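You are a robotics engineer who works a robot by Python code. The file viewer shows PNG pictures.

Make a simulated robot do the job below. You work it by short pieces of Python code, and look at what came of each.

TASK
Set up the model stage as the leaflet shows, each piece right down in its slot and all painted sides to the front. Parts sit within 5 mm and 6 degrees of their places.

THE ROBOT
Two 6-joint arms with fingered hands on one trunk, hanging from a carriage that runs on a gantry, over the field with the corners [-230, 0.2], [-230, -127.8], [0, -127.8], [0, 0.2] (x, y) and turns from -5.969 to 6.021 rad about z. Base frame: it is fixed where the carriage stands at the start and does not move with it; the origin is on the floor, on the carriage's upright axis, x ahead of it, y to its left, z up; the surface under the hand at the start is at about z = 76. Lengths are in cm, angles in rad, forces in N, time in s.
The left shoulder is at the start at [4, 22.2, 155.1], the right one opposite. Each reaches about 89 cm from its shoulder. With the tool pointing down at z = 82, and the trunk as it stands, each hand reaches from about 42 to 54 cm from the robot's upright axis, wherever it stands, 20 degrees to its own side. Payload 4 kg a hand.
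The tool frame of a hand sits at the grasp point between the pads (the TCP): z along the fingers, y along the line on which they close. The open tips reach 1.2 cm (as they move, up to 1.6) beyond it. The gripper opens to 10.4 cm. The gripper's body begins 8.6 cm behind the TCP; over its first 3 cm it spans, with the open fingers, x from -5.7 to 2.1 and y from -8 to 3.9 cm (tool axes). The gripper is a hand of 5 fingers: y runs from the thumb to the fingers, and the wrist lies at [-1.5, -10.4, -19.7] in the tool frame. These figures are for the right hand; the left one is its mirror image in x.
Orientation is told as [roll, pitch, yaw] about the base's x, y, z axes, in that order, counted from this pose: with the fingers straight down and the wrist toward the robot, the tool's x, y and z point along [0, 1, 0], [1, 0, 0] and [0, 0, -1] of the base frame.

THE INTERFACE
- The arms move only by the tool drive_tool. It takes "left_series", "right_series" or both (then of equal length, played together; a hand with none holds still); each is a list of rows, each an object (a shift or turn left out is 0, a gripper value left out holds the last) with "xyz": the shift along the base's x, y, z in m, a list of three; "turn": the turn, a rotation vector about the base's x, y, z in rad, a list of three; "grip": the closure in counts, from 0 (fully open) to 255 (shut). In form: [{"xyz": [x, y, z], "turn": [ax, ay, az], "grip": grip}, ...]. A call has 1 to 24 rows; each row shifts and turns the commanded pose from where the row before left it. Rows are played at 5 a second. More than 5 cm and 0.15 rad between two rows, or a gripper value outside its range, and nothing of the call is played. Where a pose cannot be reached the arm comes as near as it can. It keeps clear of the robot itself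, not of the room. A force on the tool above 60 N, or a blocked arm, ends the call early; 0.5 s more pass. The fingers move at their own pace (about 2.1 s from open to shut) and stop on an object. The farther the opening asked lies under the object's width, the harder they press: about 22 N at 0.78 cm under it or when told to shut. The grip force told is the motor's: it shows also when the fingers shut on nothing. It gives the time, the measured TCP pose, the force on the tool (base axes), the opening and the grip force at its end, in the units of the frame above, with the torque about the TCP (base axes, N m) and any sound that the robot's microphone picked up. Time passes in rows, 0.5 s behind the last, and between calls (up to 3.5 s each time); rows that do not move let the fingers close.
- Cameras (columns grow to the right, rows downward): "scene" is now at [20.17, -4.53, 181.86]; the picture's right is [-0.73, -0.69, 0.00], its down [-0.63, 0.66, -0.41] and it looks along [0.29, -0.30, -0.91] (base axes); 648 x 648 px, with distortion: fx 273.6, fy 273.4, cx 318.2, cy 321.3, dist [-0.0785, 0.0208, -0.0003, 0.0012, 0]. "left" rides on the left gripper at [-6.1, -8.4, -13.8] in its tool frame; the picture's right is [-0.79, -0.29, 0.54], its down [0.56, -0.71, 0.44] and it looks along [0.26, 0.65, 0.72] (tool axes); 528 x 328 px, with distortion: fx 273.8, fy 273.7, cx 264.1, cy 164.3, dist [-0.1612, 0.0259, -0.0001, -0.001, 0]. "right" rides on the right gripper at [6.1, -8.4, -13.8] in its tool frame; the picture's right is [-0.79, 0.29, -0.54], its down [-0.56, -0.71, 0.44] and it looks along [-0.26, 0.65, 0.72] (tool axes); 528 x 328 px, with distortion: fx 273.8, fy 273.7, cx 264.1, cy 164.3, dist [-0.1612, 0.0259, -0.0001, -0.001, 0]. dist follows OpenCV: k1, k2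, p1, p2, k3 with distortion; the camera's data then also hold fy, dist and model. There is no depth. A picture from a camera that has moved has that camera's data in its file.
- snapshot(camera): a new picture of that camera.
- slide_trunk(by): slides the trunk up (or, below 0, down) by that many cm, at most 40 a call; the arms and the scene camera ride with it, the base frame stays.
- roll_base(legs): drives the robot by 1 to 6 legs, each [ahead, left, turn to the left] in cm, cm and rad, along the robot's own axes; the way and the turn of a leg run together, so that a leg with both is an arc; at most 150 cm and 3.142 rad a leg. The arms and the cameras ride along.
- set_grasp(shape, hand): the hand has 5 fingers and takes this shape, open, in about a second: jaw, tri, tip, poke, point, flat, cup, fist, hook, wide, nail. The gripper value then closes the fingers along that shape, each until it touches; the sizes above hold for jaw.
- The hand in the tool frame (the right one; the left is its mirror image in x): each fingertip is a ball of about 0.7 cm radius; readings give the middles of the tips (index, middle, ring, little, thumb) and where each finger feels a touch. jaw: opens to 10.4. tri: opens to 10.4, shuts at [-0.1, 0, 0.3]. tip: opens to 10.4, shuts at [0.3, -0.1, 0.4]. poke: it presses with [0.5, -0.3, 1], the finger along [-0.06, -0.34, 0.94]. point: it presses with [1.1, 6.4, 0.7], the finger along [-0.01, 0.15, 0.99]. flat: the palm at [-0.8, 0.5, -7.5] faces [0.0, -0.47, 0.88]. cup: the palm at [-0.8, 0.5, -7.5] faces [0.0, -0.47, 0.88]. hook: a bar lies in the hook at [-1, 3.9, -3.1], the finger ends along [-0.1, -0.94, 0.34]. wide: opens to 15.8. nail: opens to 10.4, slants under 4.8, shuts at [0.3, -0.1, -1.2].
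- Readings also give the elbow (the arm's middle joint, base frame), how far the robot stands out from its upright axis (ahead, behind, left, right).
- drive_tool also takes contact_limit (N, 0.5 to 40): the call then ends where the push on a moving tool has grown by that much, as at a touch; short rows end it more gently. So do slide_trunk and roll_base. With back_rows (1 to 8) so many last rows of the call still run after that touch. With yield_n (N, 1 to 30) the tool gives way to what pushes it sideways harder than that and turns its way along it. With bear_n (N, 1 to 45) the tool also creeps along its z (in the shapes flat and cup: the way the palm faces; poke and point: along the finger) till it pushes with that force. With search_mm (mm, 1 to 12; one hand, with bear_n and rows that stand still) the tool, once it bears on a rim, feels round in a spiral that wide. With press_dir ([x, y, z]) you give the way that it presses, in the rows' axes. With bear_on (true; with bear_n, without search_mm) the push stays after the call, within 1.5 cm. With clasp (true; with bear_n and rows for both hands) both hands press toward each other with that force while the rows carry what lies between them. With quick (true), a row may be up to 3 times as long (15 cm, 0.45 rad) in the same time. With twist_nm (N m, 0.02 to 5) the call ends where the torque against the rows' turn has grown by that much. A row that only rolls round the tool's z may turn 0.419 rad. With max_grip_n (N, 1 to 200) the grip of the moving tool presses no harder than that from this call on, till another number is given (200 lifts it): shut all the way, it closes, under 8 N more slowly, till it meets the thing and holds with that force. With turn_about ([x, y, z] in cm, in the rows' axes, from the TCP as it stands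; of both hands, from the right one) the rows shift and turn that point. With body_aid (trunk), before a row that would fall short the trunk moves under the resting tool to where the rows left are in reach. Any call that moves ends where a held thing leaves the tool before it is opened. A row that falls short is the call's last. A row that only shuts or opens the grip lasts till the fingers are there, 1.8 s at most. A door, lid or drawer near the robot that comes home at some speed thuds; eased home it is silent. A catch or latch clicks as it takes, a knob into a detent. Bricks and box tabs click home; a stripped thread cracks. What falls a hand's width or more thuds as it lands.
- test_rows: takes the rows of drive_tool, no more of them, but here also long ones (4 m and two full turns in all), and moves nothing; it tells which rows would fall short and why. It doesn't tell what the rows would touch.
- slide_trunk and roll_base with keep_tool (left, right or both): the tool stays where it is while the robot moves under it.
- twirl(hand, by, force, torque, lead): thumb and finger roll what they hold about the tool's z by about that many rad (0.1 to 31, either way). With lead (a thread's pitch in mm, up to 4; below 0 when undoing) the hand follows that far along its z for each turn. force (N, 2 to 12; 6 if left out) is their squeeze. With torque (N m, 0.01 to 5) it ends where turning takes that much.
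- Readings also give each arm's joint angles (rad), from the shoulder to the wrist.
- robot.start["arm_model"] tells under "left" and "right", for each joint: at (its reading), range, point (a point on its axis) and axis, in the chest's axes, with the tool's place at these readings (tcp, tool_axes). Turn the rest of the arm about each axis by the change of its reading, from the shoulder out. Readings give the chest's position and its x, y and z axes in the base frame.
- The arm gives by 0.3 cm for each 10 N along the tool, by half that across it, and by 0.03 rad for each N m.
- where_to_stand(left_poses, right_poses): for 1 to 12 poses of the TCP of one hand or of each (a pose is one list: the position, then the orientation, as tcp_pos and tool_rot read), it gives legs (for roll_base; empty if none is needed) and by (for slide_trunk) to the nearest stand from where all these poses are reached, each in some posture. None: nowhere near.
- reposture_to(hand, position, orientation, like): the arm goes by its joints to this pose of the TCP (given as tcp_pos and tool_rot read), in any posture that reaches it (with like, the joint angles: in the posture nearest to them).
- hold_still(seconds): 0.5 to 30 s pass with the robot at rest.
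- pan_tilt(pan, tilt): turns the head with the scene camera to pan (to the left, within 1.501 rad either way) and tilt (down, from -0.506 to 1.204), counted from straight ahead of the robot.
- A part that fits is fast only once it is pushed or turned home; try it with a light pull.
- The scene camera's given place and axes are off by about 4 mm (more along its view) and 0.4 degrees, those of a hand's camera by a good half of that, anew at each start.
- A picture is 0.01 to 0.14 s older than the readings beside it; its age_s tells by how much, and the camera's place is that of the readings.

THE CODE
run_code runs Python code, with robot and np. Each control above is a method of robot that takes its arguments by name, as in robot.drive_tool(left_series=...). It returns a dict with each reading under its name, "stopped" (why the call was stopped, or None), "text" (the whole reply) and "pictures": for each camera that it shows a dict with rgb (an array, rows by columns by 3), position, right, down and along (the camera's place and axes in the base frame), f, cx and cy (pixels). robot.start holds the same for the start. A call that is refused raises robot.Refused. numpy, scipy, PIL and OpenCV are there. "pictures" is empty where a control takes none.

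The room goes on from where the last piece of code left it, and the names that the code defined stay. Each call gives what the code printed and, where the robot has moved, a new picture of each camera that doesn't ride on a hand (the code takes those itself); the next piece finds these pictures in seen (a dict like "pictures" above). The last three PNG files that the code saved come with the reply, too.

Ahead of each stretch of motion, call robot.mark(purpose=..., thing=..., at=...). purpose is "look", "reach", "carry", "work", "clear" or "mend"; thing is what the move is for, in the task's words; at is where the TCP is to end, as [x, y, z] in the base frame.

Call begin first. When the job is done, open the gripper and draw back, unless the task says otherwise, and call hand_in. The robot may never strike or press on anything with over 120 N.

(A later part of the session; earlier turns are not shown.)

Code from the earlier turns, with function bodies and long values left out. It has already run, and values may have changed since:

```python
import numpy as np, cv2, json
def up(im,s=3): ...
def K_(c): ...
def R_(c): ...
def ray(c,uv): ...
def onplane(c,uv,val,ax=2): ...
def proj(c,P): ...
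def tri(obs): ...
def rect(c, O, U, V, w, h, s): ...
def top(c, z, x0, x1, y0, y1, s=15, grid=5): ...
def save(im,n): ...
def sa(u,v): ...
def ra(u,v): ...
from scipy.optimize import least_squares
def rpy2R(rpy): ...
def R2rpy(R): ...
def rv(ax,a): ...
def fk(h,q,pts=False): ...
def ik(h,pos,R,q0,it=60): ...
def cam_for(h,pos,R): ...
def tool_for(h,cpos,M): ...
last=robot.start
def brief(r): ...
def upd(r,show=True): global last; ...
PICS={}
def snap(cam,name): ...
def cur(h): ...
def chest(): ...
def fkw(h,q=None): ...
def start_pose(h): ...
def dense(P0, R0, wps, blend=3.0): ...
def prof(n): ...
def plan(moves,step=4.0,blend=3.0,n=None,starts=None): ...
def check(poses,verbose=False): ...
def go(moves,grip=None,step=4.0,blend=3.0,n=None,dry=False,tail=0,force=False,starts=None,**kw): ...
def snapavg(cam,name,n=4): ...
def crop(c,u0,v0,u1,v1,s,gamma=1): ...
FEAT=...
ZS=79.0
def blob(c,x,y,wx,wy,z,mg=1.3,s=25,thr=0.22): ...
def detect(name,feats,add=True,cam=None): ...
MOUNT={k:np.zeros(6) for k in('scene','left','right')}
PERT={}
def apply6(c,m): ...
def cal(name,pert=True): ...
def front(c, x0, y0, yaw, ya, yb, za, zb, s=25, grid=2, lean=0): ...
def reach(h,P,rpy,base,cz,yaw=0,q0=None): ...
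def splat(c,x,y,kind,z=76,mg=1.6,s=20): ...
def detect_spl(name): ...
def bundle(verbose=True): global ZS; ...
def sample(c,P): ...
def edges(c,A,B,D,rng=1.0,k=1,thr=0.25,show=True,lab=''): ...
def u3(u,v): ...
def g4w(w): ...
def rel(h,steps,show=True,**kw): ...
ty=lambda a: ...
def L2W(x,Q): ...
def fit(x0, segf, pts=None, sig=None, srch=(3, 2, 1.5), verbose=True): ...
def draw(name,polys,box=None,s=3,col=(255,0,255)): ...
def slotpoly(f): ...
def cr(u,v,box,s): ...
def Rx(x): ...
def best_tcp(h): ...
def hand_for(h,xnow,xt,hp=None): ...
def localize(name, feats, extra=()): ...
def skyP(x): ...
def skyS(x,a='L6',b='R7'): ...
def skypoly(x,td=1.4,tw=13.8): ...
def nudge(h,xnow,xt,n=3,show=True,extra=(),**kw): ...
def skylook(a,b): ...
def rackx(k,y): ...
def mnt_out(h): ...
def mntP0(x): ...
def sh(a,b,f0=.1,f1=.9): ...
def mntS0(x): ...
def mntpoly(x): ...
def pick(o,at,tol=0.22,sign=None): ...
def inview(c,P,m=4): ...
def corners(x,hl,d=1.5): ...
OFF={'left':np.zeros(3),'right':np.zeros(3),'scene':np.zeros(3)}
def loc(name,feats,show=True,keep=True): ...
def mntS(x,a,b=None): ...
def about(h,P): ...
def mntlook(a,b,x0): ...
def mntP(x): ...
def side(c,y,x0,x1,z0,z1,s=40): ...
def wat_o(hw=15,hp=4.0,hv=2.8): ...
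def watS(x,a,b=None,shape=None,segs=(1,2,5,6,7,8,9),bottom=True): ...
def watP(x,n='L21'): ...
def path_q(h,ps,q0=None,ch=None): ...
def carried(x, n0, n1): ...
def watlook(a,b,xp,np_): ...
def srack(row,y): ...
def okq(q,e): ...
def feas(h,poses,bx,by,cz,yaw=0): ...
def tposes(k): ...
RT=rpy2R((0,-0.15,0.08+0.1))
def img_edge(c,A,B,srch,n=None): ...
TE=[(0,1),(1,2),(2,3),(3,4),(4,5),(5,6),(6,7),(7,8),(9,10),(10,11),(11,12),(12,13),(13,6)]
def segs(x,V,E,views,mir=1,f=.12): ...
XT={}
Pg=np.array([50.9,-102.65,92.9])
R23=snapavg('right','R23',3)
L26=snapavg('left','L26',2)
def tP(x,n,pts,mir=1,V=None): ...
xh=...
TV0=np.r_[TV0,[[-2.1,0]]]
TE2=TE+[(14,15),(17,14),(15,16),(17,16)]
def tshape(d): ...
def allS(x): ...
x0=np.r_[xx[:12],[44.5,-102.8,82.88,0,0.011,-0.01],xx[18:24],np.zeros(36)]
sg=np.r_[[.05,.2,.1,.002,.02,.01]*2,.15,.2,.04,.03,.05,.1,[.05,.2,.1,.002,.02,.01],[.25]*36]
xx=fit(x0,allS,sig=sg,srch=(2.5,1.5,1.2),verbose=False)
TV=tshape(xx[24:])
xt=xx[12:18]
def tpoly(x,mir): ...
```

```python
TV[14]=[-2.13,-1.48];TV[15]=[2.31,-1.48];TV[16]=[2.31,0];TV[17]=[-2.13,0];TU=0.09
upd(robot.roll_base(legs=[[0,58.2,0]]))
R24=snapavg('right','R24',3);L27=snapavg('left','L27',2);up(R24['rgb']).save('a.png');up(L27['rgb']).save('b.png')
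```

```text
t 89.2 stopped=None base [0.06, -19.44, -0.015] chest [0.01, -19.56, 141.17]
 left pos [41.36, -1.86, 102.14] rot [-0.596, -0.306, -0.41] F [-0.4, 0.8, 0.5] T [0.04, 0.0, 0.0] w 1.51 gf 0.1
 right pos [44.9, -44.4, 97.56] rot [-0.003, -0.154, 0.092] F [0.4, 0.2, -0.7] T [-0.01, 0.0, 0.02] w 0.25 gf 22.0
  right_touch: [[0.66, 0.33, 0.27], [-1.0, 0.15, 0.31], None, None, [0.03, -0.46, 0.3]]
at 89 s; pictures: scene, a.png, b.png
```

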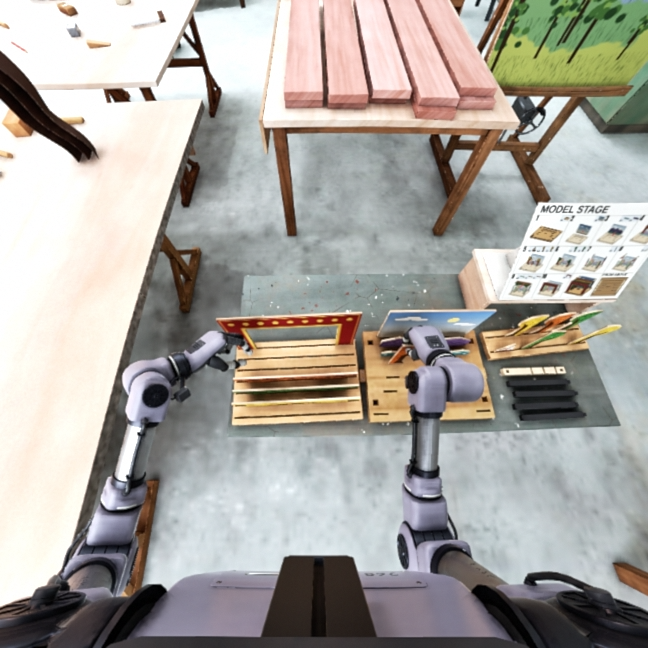

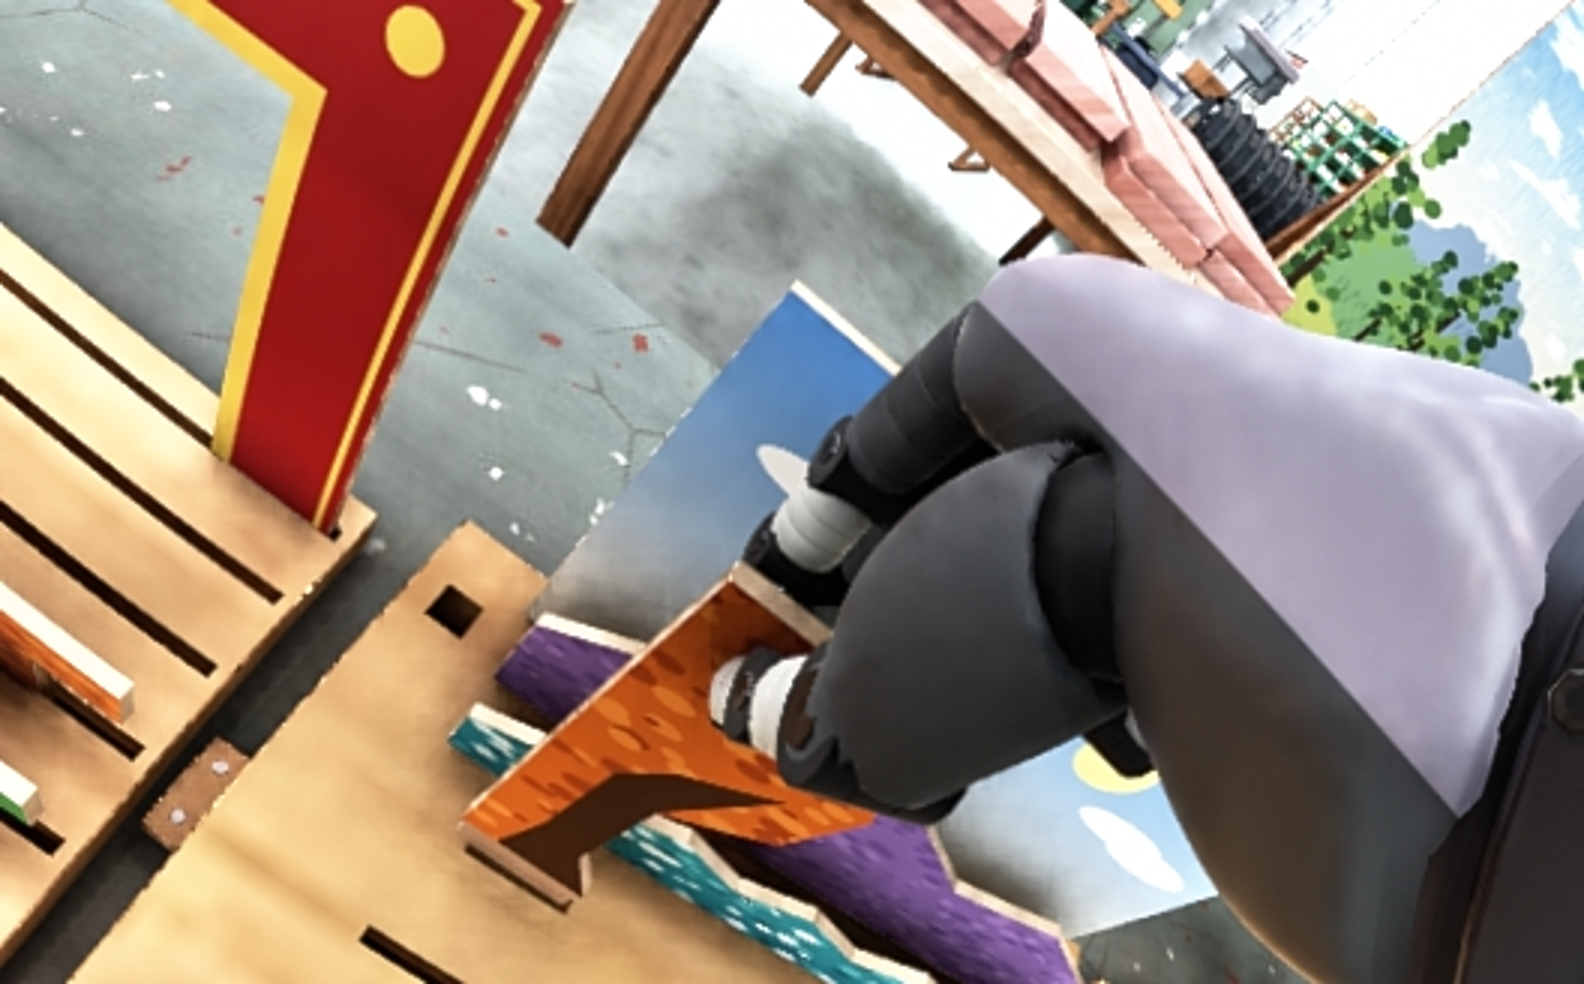

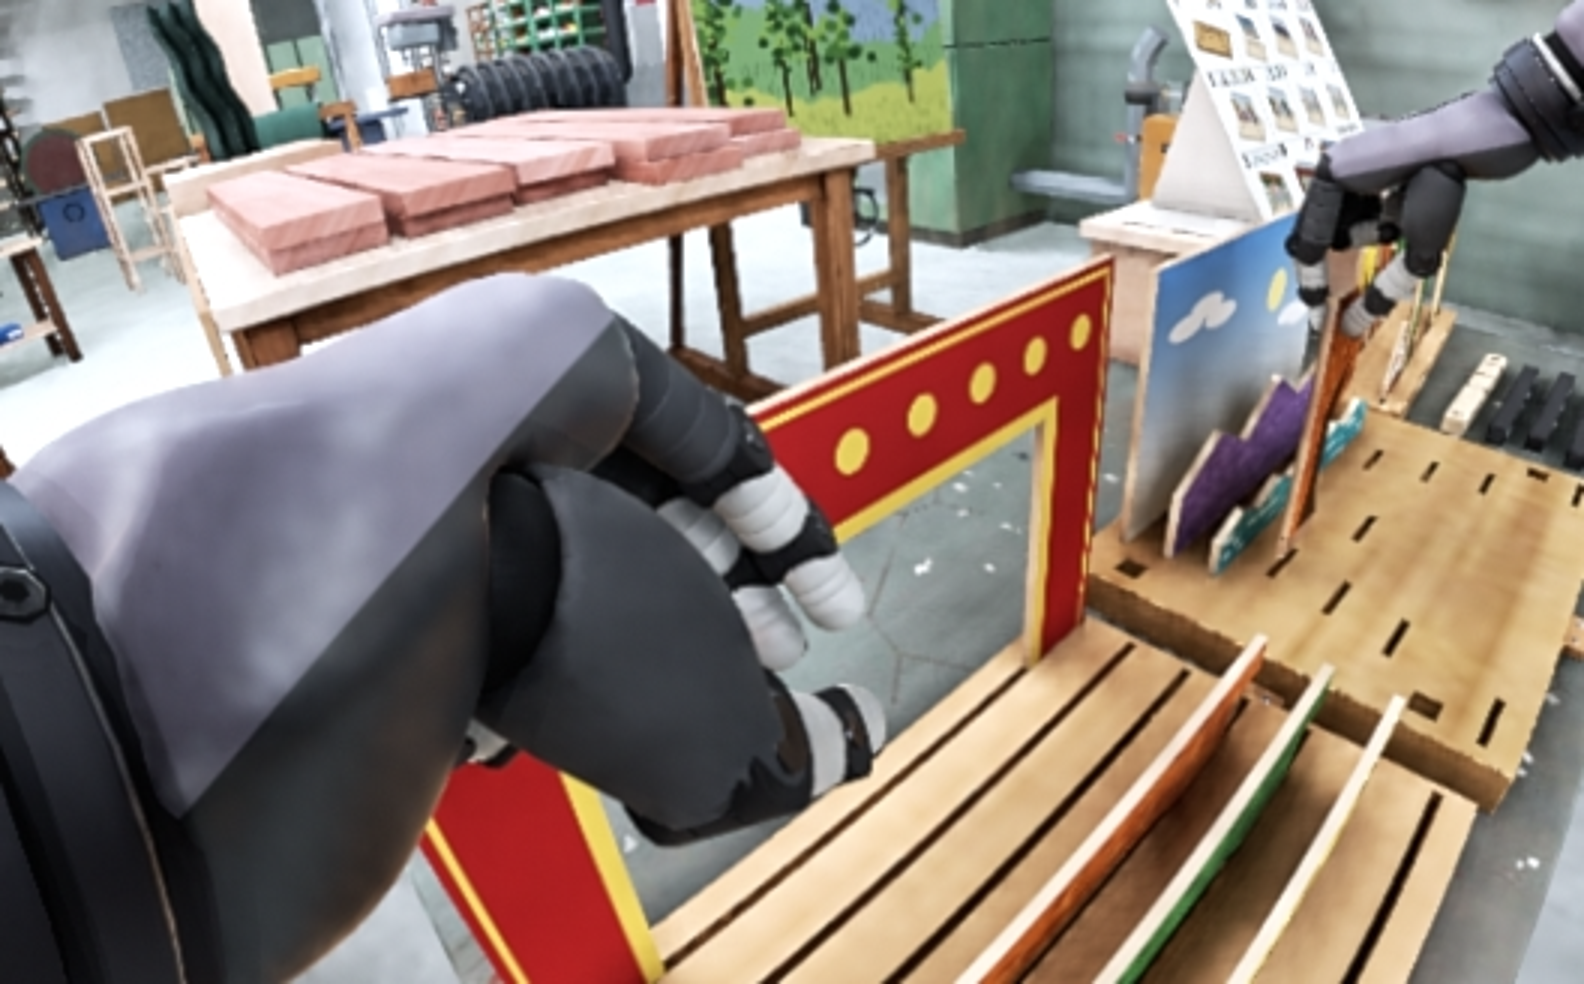

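```python
HL={'p':2.27,'h':0.9}
def loc2(name,spec,show=True,keep=True,sx=0.15):
    # spec: {feature: letters of F(ront) B(ack) L R edges}
    c0=PICS[name];Rc=R_(c0);h=c0['cam'];v=np.zeros(6);sg=np.r_[sx,sx,.06,[0.001]*3]
    def pe(v):return np.r_[Rc@(OFF[h]+v[:3]),v[3:]]
    for it,tol in enumerate((0.35,0.15)):
        PERT[name]=pe(v);c=cal(name);ob=[]
        for f,ls in spec.items():
            x,y,wx,wy=FEAT[f];hw=0.9 if wx>1 else 0.305;hl=HL.get(f[0],2.2)
            for l in ls:
                if l in 'FB':
                    s_=-1 if l=='F' else 1;k=0;P=np.array([x+s_*hw,y,ZS]);A,B=P+[0,hl*.7,0],P-[0,hl*.7,0];D=np.array([s_,0,0.])
                    if not inview(c,[A,B]):
                        A,B=(P+[0,hl*.8,0],P+[0,hl*.1,0]) if inview(c,[P+[0,hl*.8,0],P+[0,hl*.1,0]]) else (P-[0,hl*.1,0],P-[0,hl*.8,0]);P=(A+B)/2
                else:
                    s_=1 if l=='L' else -1;k=1;P=np.array([x,y+s_*hl,ZS]);D=np.array([0,s_,0.])
                    A,B=(P-[hw*.5,0,0],P+[hw*.4,0,0]) if 'B' in ls else (P-[hw*.7,0,0],P-[hw*.2,0,0]);P=(A+B)/2
                if not inview(c,[A,B]):continue
                o=edges(c,A,B,D,0.5,show=False,thr=.2)[0]
                a=pick(o,0,tol,1)
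                if a is not None:ob.append((f+l,k,P,proj(c,P+D*a)))
        if not ob:print(name,'no features');return
        def res(v,det=False):
            c=apply6(c0,MOUNT[h]+pe(v));r=np.array([(onplane(c,uv,ZS)-P)[k] for f,k,P,uv in ob])
            return r if det else np.r_[r/np.array([0.025 if k==0 else 0.05 for f,k,_,_ in ob]),v/sg]
        v=least_squares(res,v,loss='soft_l1',x_scale=sg).x
    PERT[name]=pe(v)
    if show:print(name,'off',(OFF[h]+v[:3]).round(2),' '.join('%s %.2f'%(o[0],b) for o,b in zip(ob,res(v,True))))
    if keep:OFF[h][:2]+=0.4*v[:2]
A4='FBLR'
loc2('R24',{'hBL':A4,'yL':'FBL','oL':'FLR'});loc2('L27',{'hBL':A4,'yL':A4,'gL':A4,'oL':'FBL','boat':A4,'hFL':A4})
TEh=[(0,1),(5,6),(6,7),(7,8),(9,10),(10,11),(12,13),(13,6),(17,16),(14,15),(17,14),(15,16),(1,2)]
def tabc(x,mir): return L2W(x,[[TV[14,0]*mir,-1.48,0],[TV[15,0]*mir,-1.48,0]])
def tfit(x0,a,b=None,mir=1,sig=(.15,.2,.08,.03,.03,.05),eb=((0,1),)):
    x=fit(x0,lambda x:segs(x,TV,TEh,[a],mir)+(segs(x,TV,eb,[b],mir) if b else []),sig=sig,srch=(2.5,1.5,1.2),verbose=False)
    print('tree',x.round(3),'from',np.round(x0,3),'\n tab',tabc(x,mir).round(2).tolist());return x
x0=carried(xt,'R23','R24')
xa=tfit(x0,'R24');xb=tfit(x0,'R24','L27')
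save(np.hstack([draw('R24',[tpoly(xa,1),slotpoly('oL')],(140,255,210,315),12),draw('L27',[tpoly(xa,1),slotpoly('oL')],(410,150,455,200),14.4)[:720]]),'a.png')
```

```text
R24 off [ 0.02  0.06 -0.  ] hBLF 0.00 hBLB 0.01 hBLL -0.03 hBLR -0.02 yLB 0.01 yLL 0.03 oLF -0.04 oLL 0.02 oLR -0.01
L27 off [-0.08  0.17  0.02] hBLF 0.03 hBLB -0.00 hBLL -0.05 hBLR 0.05 yLF 0.01 yLB -0.02 yLL -0.04 yLR -0.01 gLF 0.01 gLB -0.04 gLL -0.12 gLR 0.04 oLF 0.02 oLB -0.09 oLL 0.02 boatF 0.02 boatB -0.05 boatL 0.02 boatR 0.04 hFLF 0.01 hFLB 0.01 hFLL -0.05 hFLR 0.02
tree [ 4.4744e+01 -4.4621e+01  8.2800e+01  4.0000e-03  1.6000e-02 -3.1000e-02] from [ 4.4737e+01 -4.4630e+01  8.2792e+01  3.0000e-03  1.5000e-02 -2.4000e-02] 
 tab [[44.79, -42.48, 81.33], [44.65, -46.92, 81.31]]
tree [ 4.4679e+01 -4.4576e+01  8.2955e+01  3.0000e-03  8.0000e-03 -1.0000e-02] from [ 4.4737e+01 -4.4630e+01  8.2792e+01  3.0000e-03  1.5000e-02 -2.4000e-02] 
 tab [[44.69, -42.44, 81.48], [44.64, -46.88, 81.47]]
at 89 s; pictures: a.png
```

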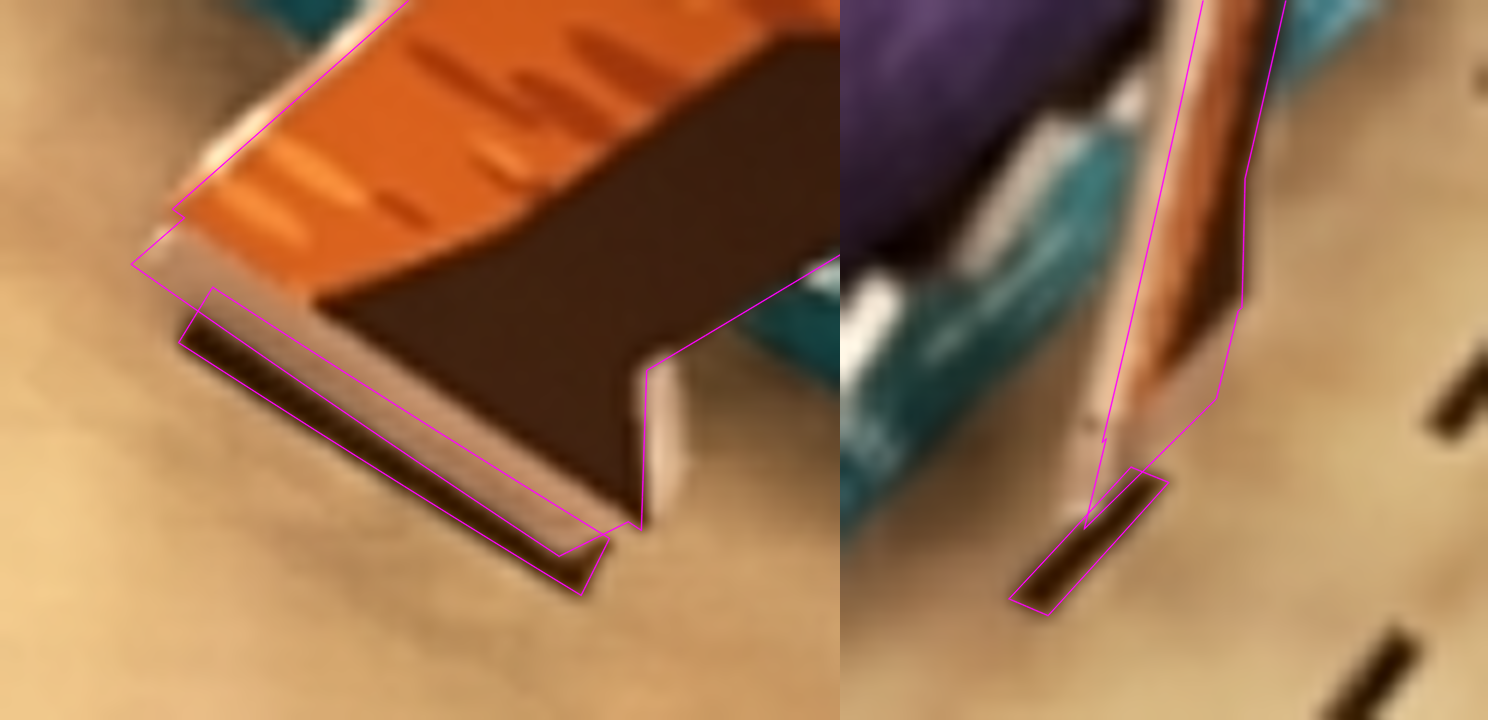

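```python
def tree_target(f,mir,roll,clear,inside=0.3,dx=0.0,pitch=0.0):
    # low corner 'clear' above the floor, 'inside' from the slot's end; roll>0: right corner low
    x=np.array([0,0,0,roll,pitch,0.]);t=tabc(x,mir);lo=t[np.argmin(t[:,2])]
    ye=FEAT[f][1]+(-2.23+inside if roll>0 else 2.23-inside)
    x[:3]=np.array([FEAT[f][0]+dx,ye,ZS+clear])-lo;return x
xc=(xa+xb)/2;xc[5]=-0.022
xT=tree_target('oL',1,0.07,0.45,dx=-0.01)
nudge('right',xc,xT,n=4)
def treelook(f,mir,xp,np_,a,b,specR,specL,box=None):
    snapavg('right',a,3);loc2(a,specR)
    if b:snapavg('left',b,2);loc2(b,specL,show=False)
    x0=carried(xp,np_,a);x=tfit(x0,a,None,mir,sig=(.15,.2,.04,.03,.03,.03))
    if b:tfit(x0,a,b,mir)
    X,Y=FEAT[f][:2];c=cal(a)
    edges(c,[X,Y+1.8,ZS],[X,Y-1.8,ZS],[1,0,0],0.7,k=2,thr=.15,lab='floor')
    ims=[top(c,ZS,X-1.5,X+2,Y-3.5,Y+3.5,110,grid=1)]
    if b:
        uv=proj(cal(b),[X,Y,ZS+.5]).round().astype(int);ims.append(cv2.resize(draw(b,[tpoly(x,mir),slotpoly(f)],(uv[0]-20,uv[1]-20,uv[0]+20,uv[1]+20),10),(385,385)))
    save(np.hstack(ims),'a.png');return x
SL={'hBL':A4,'yL':A4,'gL':A4,'boat':A4,'hFL':A4}
x1=treelook('oL',1,xc,'R24','R25','L28',{'hBL':A4,'yL':'FBL','oL':'F'},SL)
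```

```text
nudge [ 0.33 -1.75 -1.72] [ 0.0662 -0.0127  0.0216]
t 90.5 stop=None right [45.09, -46.08, 95.93] [0.066, -0.171, 0.098] F [0.4, 0.6, -0.8] T [-0.02, 0.0, 0.02] w 0.25 gf 22.3
    right_touch [[0.72, 0.23, 0.38], [-1.03, 0.17, 0.31], None, None, [-0.04, -0.36, 0.32]]
R25 off [ 0.08 -0.16 -0.07] hBLF 0.01 hBLB 0.02 hBLL 0.00 hBLR -0.00 yLF -0.02 yLB 0.01 yLL 0.01 oLF -0.05
tree [ 4.5200e+01 -4.5403e+01  8.1296e+01  7.1000e-02 -0.0000e+00 -3.0000e-03] from [ 4.5174e+01 -4.5400e+01  8.1304e+01  7.1000e-02  1.0000e-03 -2.0000e-03] 
 tab [[45.21, -43.17, 79.97], [45.19, -47.6, 79.66]]
tree [ 4.5182e+01 -4.5390e+01  8.1333e+01  7.0000e-02 -6.0000e-03  8.0000e-03] from [ 4.5174e+01 -4.5400e+01  8.1304e+01  7.1000e-02  1.0000e-03 -2.0000e-03] 
 tab [[45.17, -43.16, 80.01], [45.21, -47.59, 79.7]]
floor [ 45.2 -44.8  79.1] -0.35 (18) 146,107,70>50,24,2 | -0.05 (18) 50,23,2>152,112,82 | 0.18 (5) 133,98,71>191,142,105 | 0.35 (4) 166,123,90>195,137,97 | 0.56 (18) 200,148,110>149,73,26
floor [ 45.2 -46.6  79.1] -0.36 (16) 134,99,63>62,35,11 | -0.12 (15) 59,33,8>139,102,73 | 0.13 (6) 129,94,67>186,139,104 | 0.31 (5) 158,116,84>172,128,97 | 0.52 (26) 193,147,112>66,32,10
at 90 s; pictures: scene, a.png
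```

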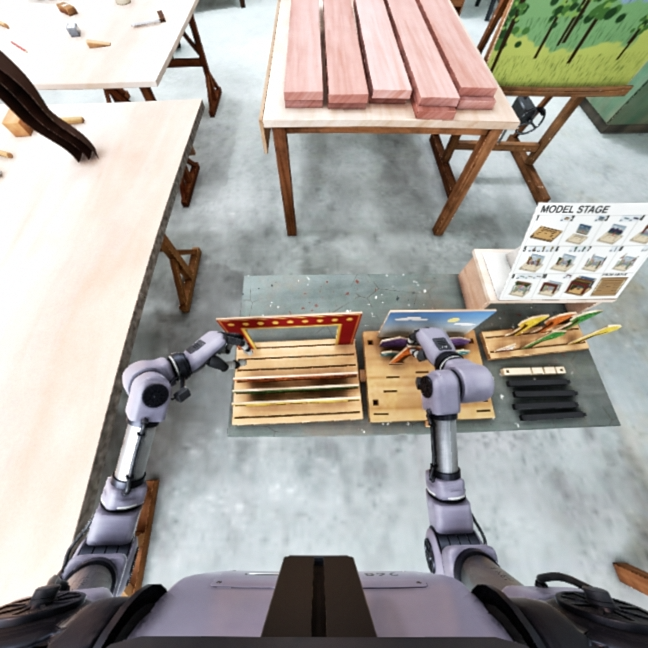

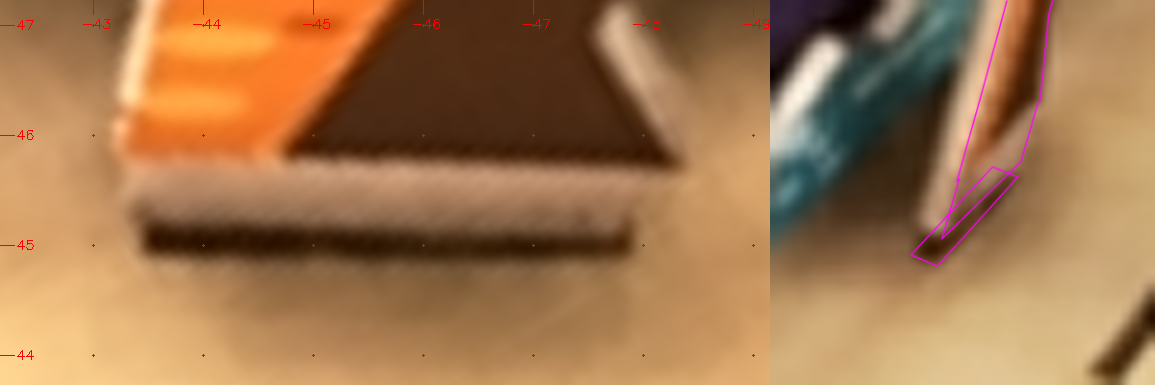

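```python
rel('right',[{'d':(-0.02,0,-0.25)},{'d':(0,0,-0.22)},{'d':(0,0,-0.2)},{'d':(0,0,-0.18)}],contact_limit=4)
x2=treelook('oL',1,x1,'R25','R26','L29',{'hBL':A4,'yL':'FBL'},SL)
```

```text
t 91.8 stop=None right [45.08, -46.13, 95.27] [0.068, -0.174, 0.1] F [0.5, -1.0, 2.7] T [0.02, -0.05, 0.0] w 0.25 gf 21.8
    right_touch [[0.8, 0.21, 0.3], [-1.06, 0.17, 0.29], None, None, [-0.02, -0.32, 0.29]]
R26 off [ 0.03 -0.06 -0.04] hBLF 0.00 hBLB 0.01 hBLL -0.02 hBLR -0.00 yLF -0.02 yLB 0.00 yLL 0.02
tree [ 4.5243e+01 -4.5303e+01  8.0470e+01  7.7000e-02 -7.0000e-03 -1.0000e-03] from [ 4.5189e+01 -4.5397e+01  8.0479e+01  7.1000e-02 -2.0000e-03 -3.0000e-03] 
 tab [[45.26, -43.07, 79.16], [45.25, -47.49, 78.82]]
tree [ 4.5230e+01 -4.5296e+01  8.0491e+01  7.6000e-02 -1.0000e-02  5.0000e-03] from [ 4.5189e+01 -4.5397e+01  8.0479e+01  7.1000e-02 -2.0000e-03 -3.0000e-03] 
 tab [[45.23, -43.06, 79.18], [45.26, -47.49, 78.84]]
floor [ 45.2 -44.8  79.1] -0.43 (5) 137,98,62>133,97,70 | -0.28 (10) 122,86,54>146,108,79 | 0.06 (4) 147,108,79>157,107,74 | 0.26 (15) 167,123,91>121,56,19 | 0.46 (3) 128,72,38>145,70,25 | 0.65 (4) 128,60,20>156,78,29
floor [ 45.2 -46.6  79.1] -0.56 (3) 146,107,67>119,85,54 | -0.32 (3) 123,88,54>133,96,70 | 0.01 (4) 134,97,70>125,90,66 | 0.21 (21) 154,115,87>54,25,8
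at 92 s; pictures: scene, a.png
```

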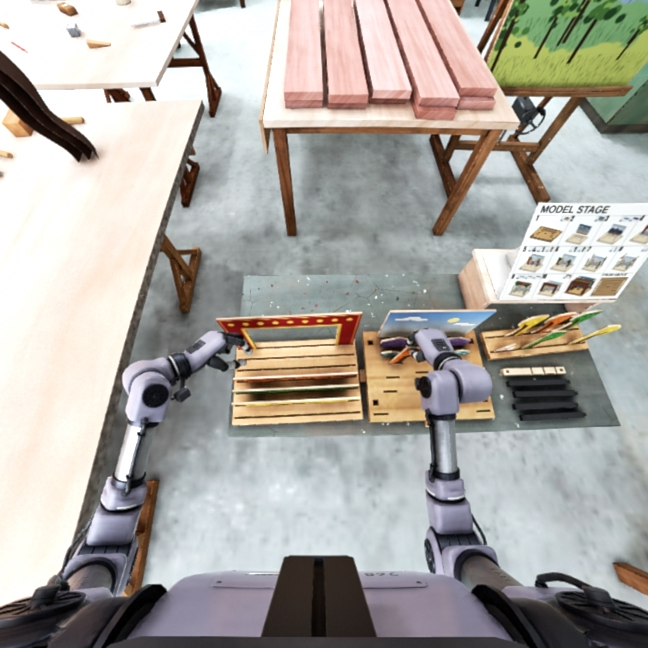

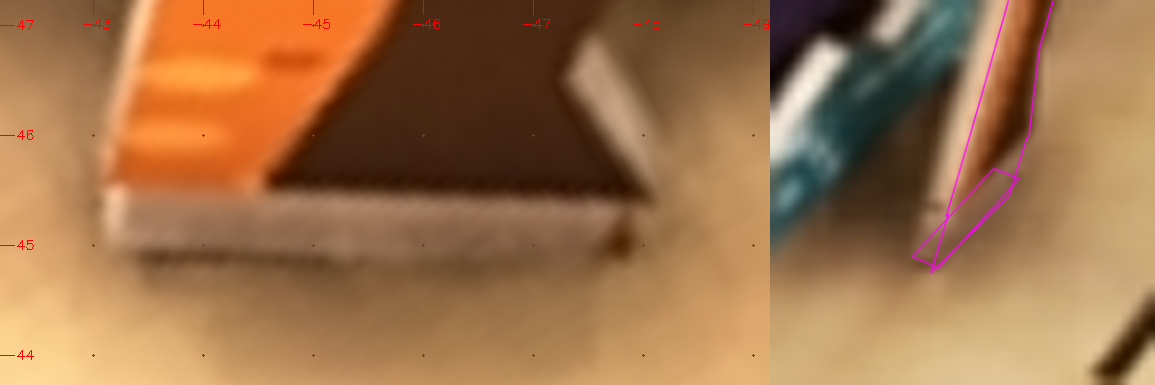

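```python
def seat(h,C,gap,roll,drop,dx=0.0,over=0.17,lift=0.06,lim=14,pitch=0.0):
    # slide toward the low corner's end (sign of roll), level, press
    sg=-1 if roll>0 else 1;dy=sg*(gap+over);rest=drop+lift-0.47
    n=max(3,int(np.ceil(rest/0.3)))
    rows=[{'d':(0,dy/2,lift)},{'d':(0,dy/2,0)},{'d':(dx*.2,0,-0.12),'t':(-roll*.35,pitch*.3,0)},{'d':(dx*.2,0,-0.15),'t':(-roll*.35,pitch*.3,0)},{'d':(dx*.2,-sg*over*.3,-0.2),'t':(-roll*.3,pitch*.4,0)}]
    rows+=[{'d':(dx*.4/n,-sg*over*.4/n,-rest/n)} for _ in range(n)]+[{},{}]
    return rel(h,rows,contact_limit=lim,turn_about=about(h,C))
robot.mark(purpose='work',thing='left orange tree',at=[45.1,-45.5,93.8])
seat('right',tabc(x2,1).mean(0),0.33,0.074,1.38+0.08)
xe=np.r_[45.2,-45.55,79.09,0,0,0]
snapavg('right','R27',3);loc2('R27',{'hBL':A4,'yL':'FBL'});snapavg('left','L30',2);loc2('L30',SL,show=False)
x3=tfit(xe,'R27',None,1,sig=(.05,.2,.3,.03,.03,.01))
c=cal('R27');X,Y=FEAT['oL'][:2]
save(np.hstack([top(c,ZS,X-1.5,X+2,Y-3.5,Y+3.5,110,grid=1),cv2.resize(crop(PICS['L30'],410,155,450,195,10),(385,385))]),'a.png')
```

```text
t 94.1 stop=None right [45.2, -45.31, 93.77] [-0.007, -0.166, 0.111] F [0.3, 0.8, 2.4] T [-0.01, 0.0, 0.0] w 0.25 gf 22.1
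    left_mean force [-0.03, -0.14, 0.18]
    right_mean force [-0.23, 0.23, 1.37]
    right_touch [[0.7, 0.29, 0.25], [-1.01, 0.19, 0.29], None, None, [0.05, -0.32, 0.29]]
R27 off [-0.04  0.01 -0.  ] hBLF -0.00 hBLB 0.00 hBLL -0.01 hBLR -0.02 yLF -0.01 yLB 0.01 yLL 0.01
tree [ 4.5250e+01 -4.5529e+01  7.9028e+01  4.0000e-03  0.0000e+00  0.0000e+00] from [ 45.2  -45.55  79.09   0.     0.     0.  ] 
 tab [[45.25, -43.39, 77.56], [45.25, -47.83, 77.54]]
at 94 s; pictures: scene, a.png
```

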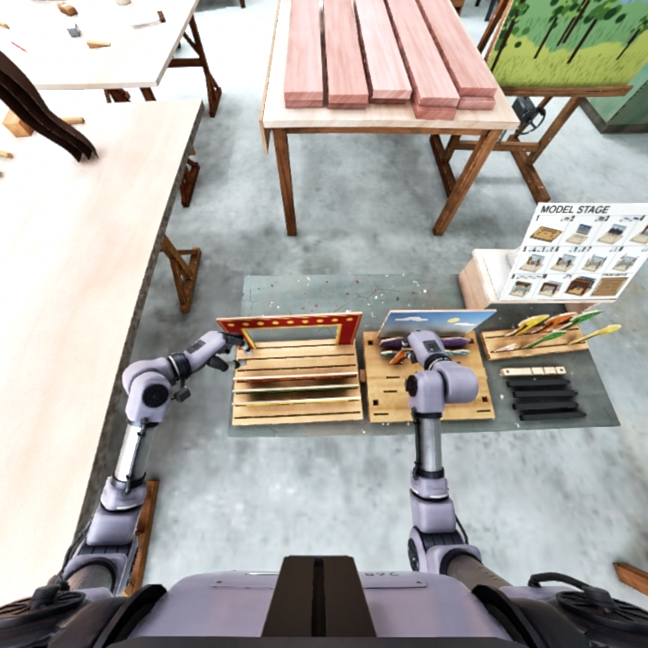

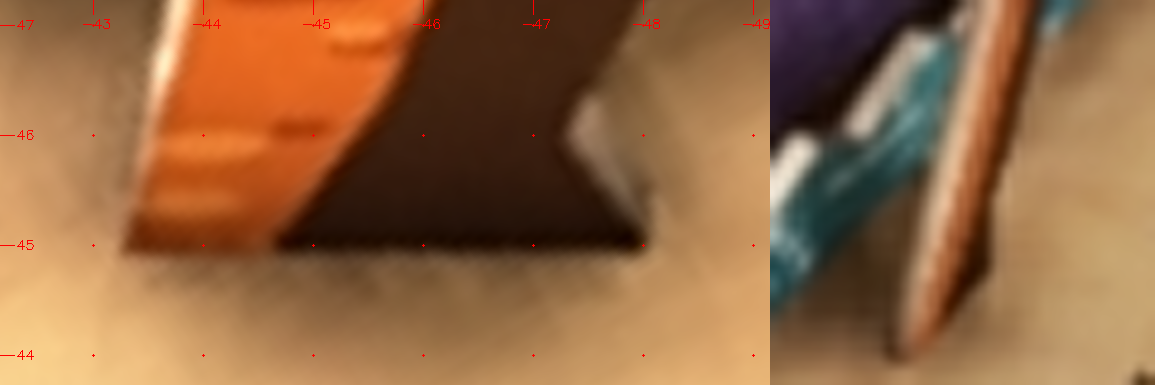

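```python
def release(h,w=2.6,up_=6,d=(0,0,0)):
    rel(h,[{'g':g4w(w)},{'d':(0,0,0.6)},{'d':(0,0,1.6)},{'d':(d[0]*.5,d[1]*.5,(up_-2.2)*.6)},{'d':(d[0]*.5,d[1]*.5,(up_-2.2)*.4)}])
def roll_to(y,x=None,keep=None):
    c,Rc=chest();d=np.array([(c[0] if x is None else x)-c[0],y-c[1],0]);l=Rc.T@d;hd=np.arctan2(Rc[1,0],Rc[0,0])
    kw={'keep_tool':keep} if keep else {}
    r_=robot.roll_base(legs=[[float(l[0]),float(l[1]),float(-hd) if abs(hd)>0.012 else 0.0]],**kw);upd(r_,False)
    print('roll t %.1f'%r_['t'],r_['stopped'],r_['chest position'],r_['chest axes'][0],'L',r_['left_tcp_pos'],'R',r_['right_tcp_pos'])
def tgo(moves,**kw):
    rows,poses=plan(moves,kw.get('step',4.0),kw.get('blend',3.0),kw.get('n'))
    t=robot.test_rows(**{h+'_series':v[:24] for h,v in rows.items()})['text']
    if 'every row' not in t: print(t);raise RuntimeError('dry test failed')
    return go(moves,**kw)
print(last['chest axes'])
robot.mark(purpose='clear',thing='left orange tree',at=[45.2,-45.3,100])
release('right',up_=6.2)
robot.mark(purpose='reach',thing='right orange tree',at=[55.9,-99.0,92.8])
roll_to(-40.5)
Pg=np.array([55.9,-99.0,92.8])
tgo({'right':[((48,-80,100.5),None),(Pg+[-0.5,0,6.5],RT),(Pg+[-0.1,0,3],RT),(Pg,RT)]},step=4.2,blend=2)
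R28=snapavg('right','R28',2);up(R28['rgb']).save('a.png')
```

```text
[[0.9999, -0.011, 0.0001], [0.011, 0.9999, 0.0], [-0.0001, 0.0, 1.0]]
t 96.6 stop=None right [45.16, -45.24, 99.85] [-0.007, -0.166, 0.111] F [0.3, -0.4, 0.5] T [0.0, -0.03, -0.02] w 2.48 gf 0.1
roll t 98.5 None [0.09, -40.53, 141.15] [0.9999, -0.0132, 0.0] L [41.44, -22.74, 102.15] R [44.96, -66.39, 99.89]
 check right n 12 min margin 0.35 max err 0.01 max dq 0.20 q_end [ 0.44  0.68  0.    0.96  1.13 -0.87 -0.78]
t 101.3 stopped=None base [0.09, -40.63, -0.013] chest [0.09, -40.57, 141.15]
 left pos [41.43, -22.76, 102.15] rot [-0.597, -0.305, -0.412] F [0.8, 0.1, -0.5] T [-0.01, -0.03, -0.03] w 1.51 gf 0.0
 right pos [55.99, -99.03, 92.56] rot [0.005, -0.147, 0.176] F [0.0, 0.0, -0.2] T [-0.02, 0.02, 0.01] w 2.48 gf 0.0
  right joints allow a turn about the tool's z of: [2.094, -0.175]
  err right [ 0.09 -0.03 -0.24] [ 0.004  0.004 -0.003] fk [ 0.2  -0.08 -0.07]
at 101 s; pictures: scene, a.png
```

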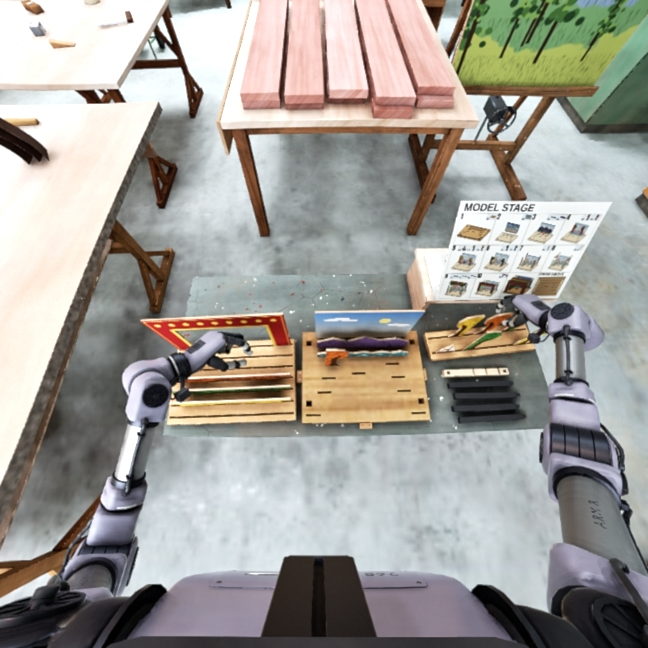

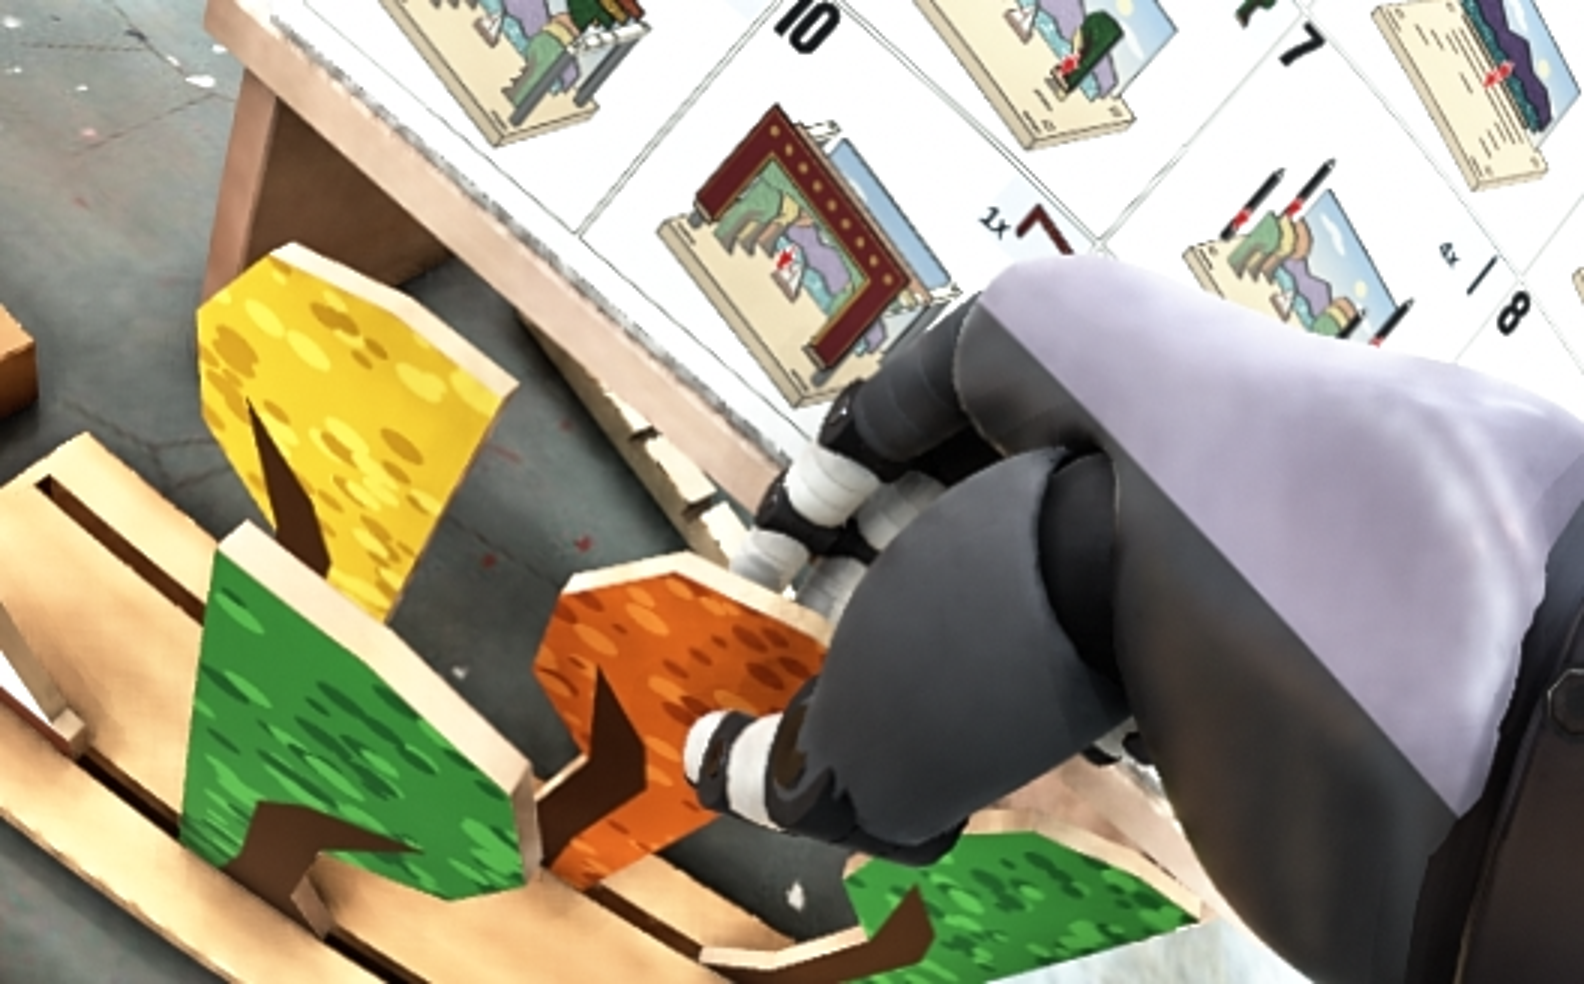

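```python
robot.mark(purpose='carry',thing='right orange tree',at=[45.2,-65.8,93.7])
rel('right',[{'g':255}])
snapavg('right','R29',2);PERT['R29']=np.zeros(6)
xr=fit(XT['oR'],lambda x:segs(x,TV,TE,['R29'],-1),sig=[.15,.2,.05,.003,.03,.01],srch=(3,2,1.5),verbose=False);print(xr.round(3))
xT=tree_target('oR',-1,0.07,0.7,dx=-0.03)
W=lambda d,yaw=None:hand_for('right',xr,np.r_[xr[:3]+d,xr[3:5],xr[5] if yaw is None else yaw])
hv=hand_for('right',xr,xT)
wp=[W([0,0,3.6]),W([-2.6,-1.5,4.7]),W([-2.7,-5.8,4.7]),W([-10.8,-5.8,4.7],0.04),W([-11,22,4.7],0.0),(hv[0]+[0,-1.5,1.5],hv[1]),hv]
tgo({'right':wp},step=3.0,blend=1.8)
SL2={'hBL':A4,'yL':A4,'gL':A4,'boat':A4,'yR':A4,'gR':A4,'hFL':A4}
x1=treelook('oR',-1,xr,'R29','R30','L31',{'boat':A4,'yR':'FBL','oR':'FLR','yL':A4},SL2)
up(PICS['R30']['rgb']).save('b.png')
```

```text
t 103.2 stop=None right [55.96, -99.02, 92.54] [0.005, -0.145, 0.176] F [-0.2, -0.5, -1.0] T [0.04, -0.04, -0.02] w 0.0 gf 22.2
    left_mean force [-0.2, -0.11, -0.04]
    right_mean force [0.15, 0.05, 0.18]
    right_touch [[0.63, 0.4, 0.45], [-1.04, 0.28, 0.32], None, None, [-0.1, -0.28, 0.43]]
[ 5.5822e+01 -9.9317e+01  7.8205e+01 -3.0000e-03  2.0000e-02  7.9000e-02]
 check right n 22 min margin 0.42 max err 0.01 max dq 0.18 q_end [-0.16  0.05  0.    2.07  0.18 -1.09 -0.07]
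t 108.1 stopped=None base [-0.17, -40.47, -0.017] chest [0.08, -40.56, 141.15]
 left pos [41.42, -22.76, 102.14] rot [-0.595, -0.303, -0.411] F [-0.4, 0.3, -0.2] T [0.0, 0.01, 0.0] w 1.51 gf 0.1
 right pos [45.08, -66.35, 95.91] rot [0.071, -0.177, 0.089] F [-0.8, 0.2, -0.2] T [0.01, -0.02, 0.01] w 0.0 gf 22.2
  right_touch: [[0.7, 0.46, 0.41], [-1.02, 0.22, 0.25], None, None, [0.02, -0.32, 0.3]]
  right joints allow a turn about the tool's z of: [0.524, -1.92]
  err right [-0.    0.01  0.18] [-0.005 -0.006  0.003] fk [-0.02  0.01  0.15]
R30 off [-0.02 -0.06 -0.01] boatF 0.00 boatB 0.03 boatL 0.03 boatR -0.01 oRF -0.04 oRL 0.02 oRR -0.03
tree [ 4.5170e+01 -6.5439e+01  8.1394e+01  7.3000e-02  2.2000e-02  1.2000e-02] from [ 4.5268e+01 -6.5529e+01  8.1419e+01  6.5000e-02 -5.0000e-03  2.0000e-03] 
 tab [[45.16, -67.46, 79.76], [45.11, -63.03, 80.09]]
tree [ 4.5209e+01 -6.5355e+01  8.1279e+01  8.6000e-02  1.8000e-02  9.0000e-03] from [ 4.5268e+01 -6.5529e+01  8.1419e+01  6.5000e-02 -5.0000e-03  2.0000e-03] 
 tab [[45.2, -67.35, 79.62], [45.16, -62.93, 80.0]]
floor [ 45.2 -64.8  79.1] -0.34 (22) 161,121,81>49,24,4 | 0.32 (13) 55,29,9>116,82,51 | 0.58 (19) 111,79,50>199,161,123
floor [ 45.2 -66.6  79.1] -0.35 (20) 148,106,71>51,25,5 | -0.17 (3) 91,59,33>56,31,11 | 0.53 (20) 79,51,25>196,160,122
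at 108 s; pictures: scene, a.png, b.png
```

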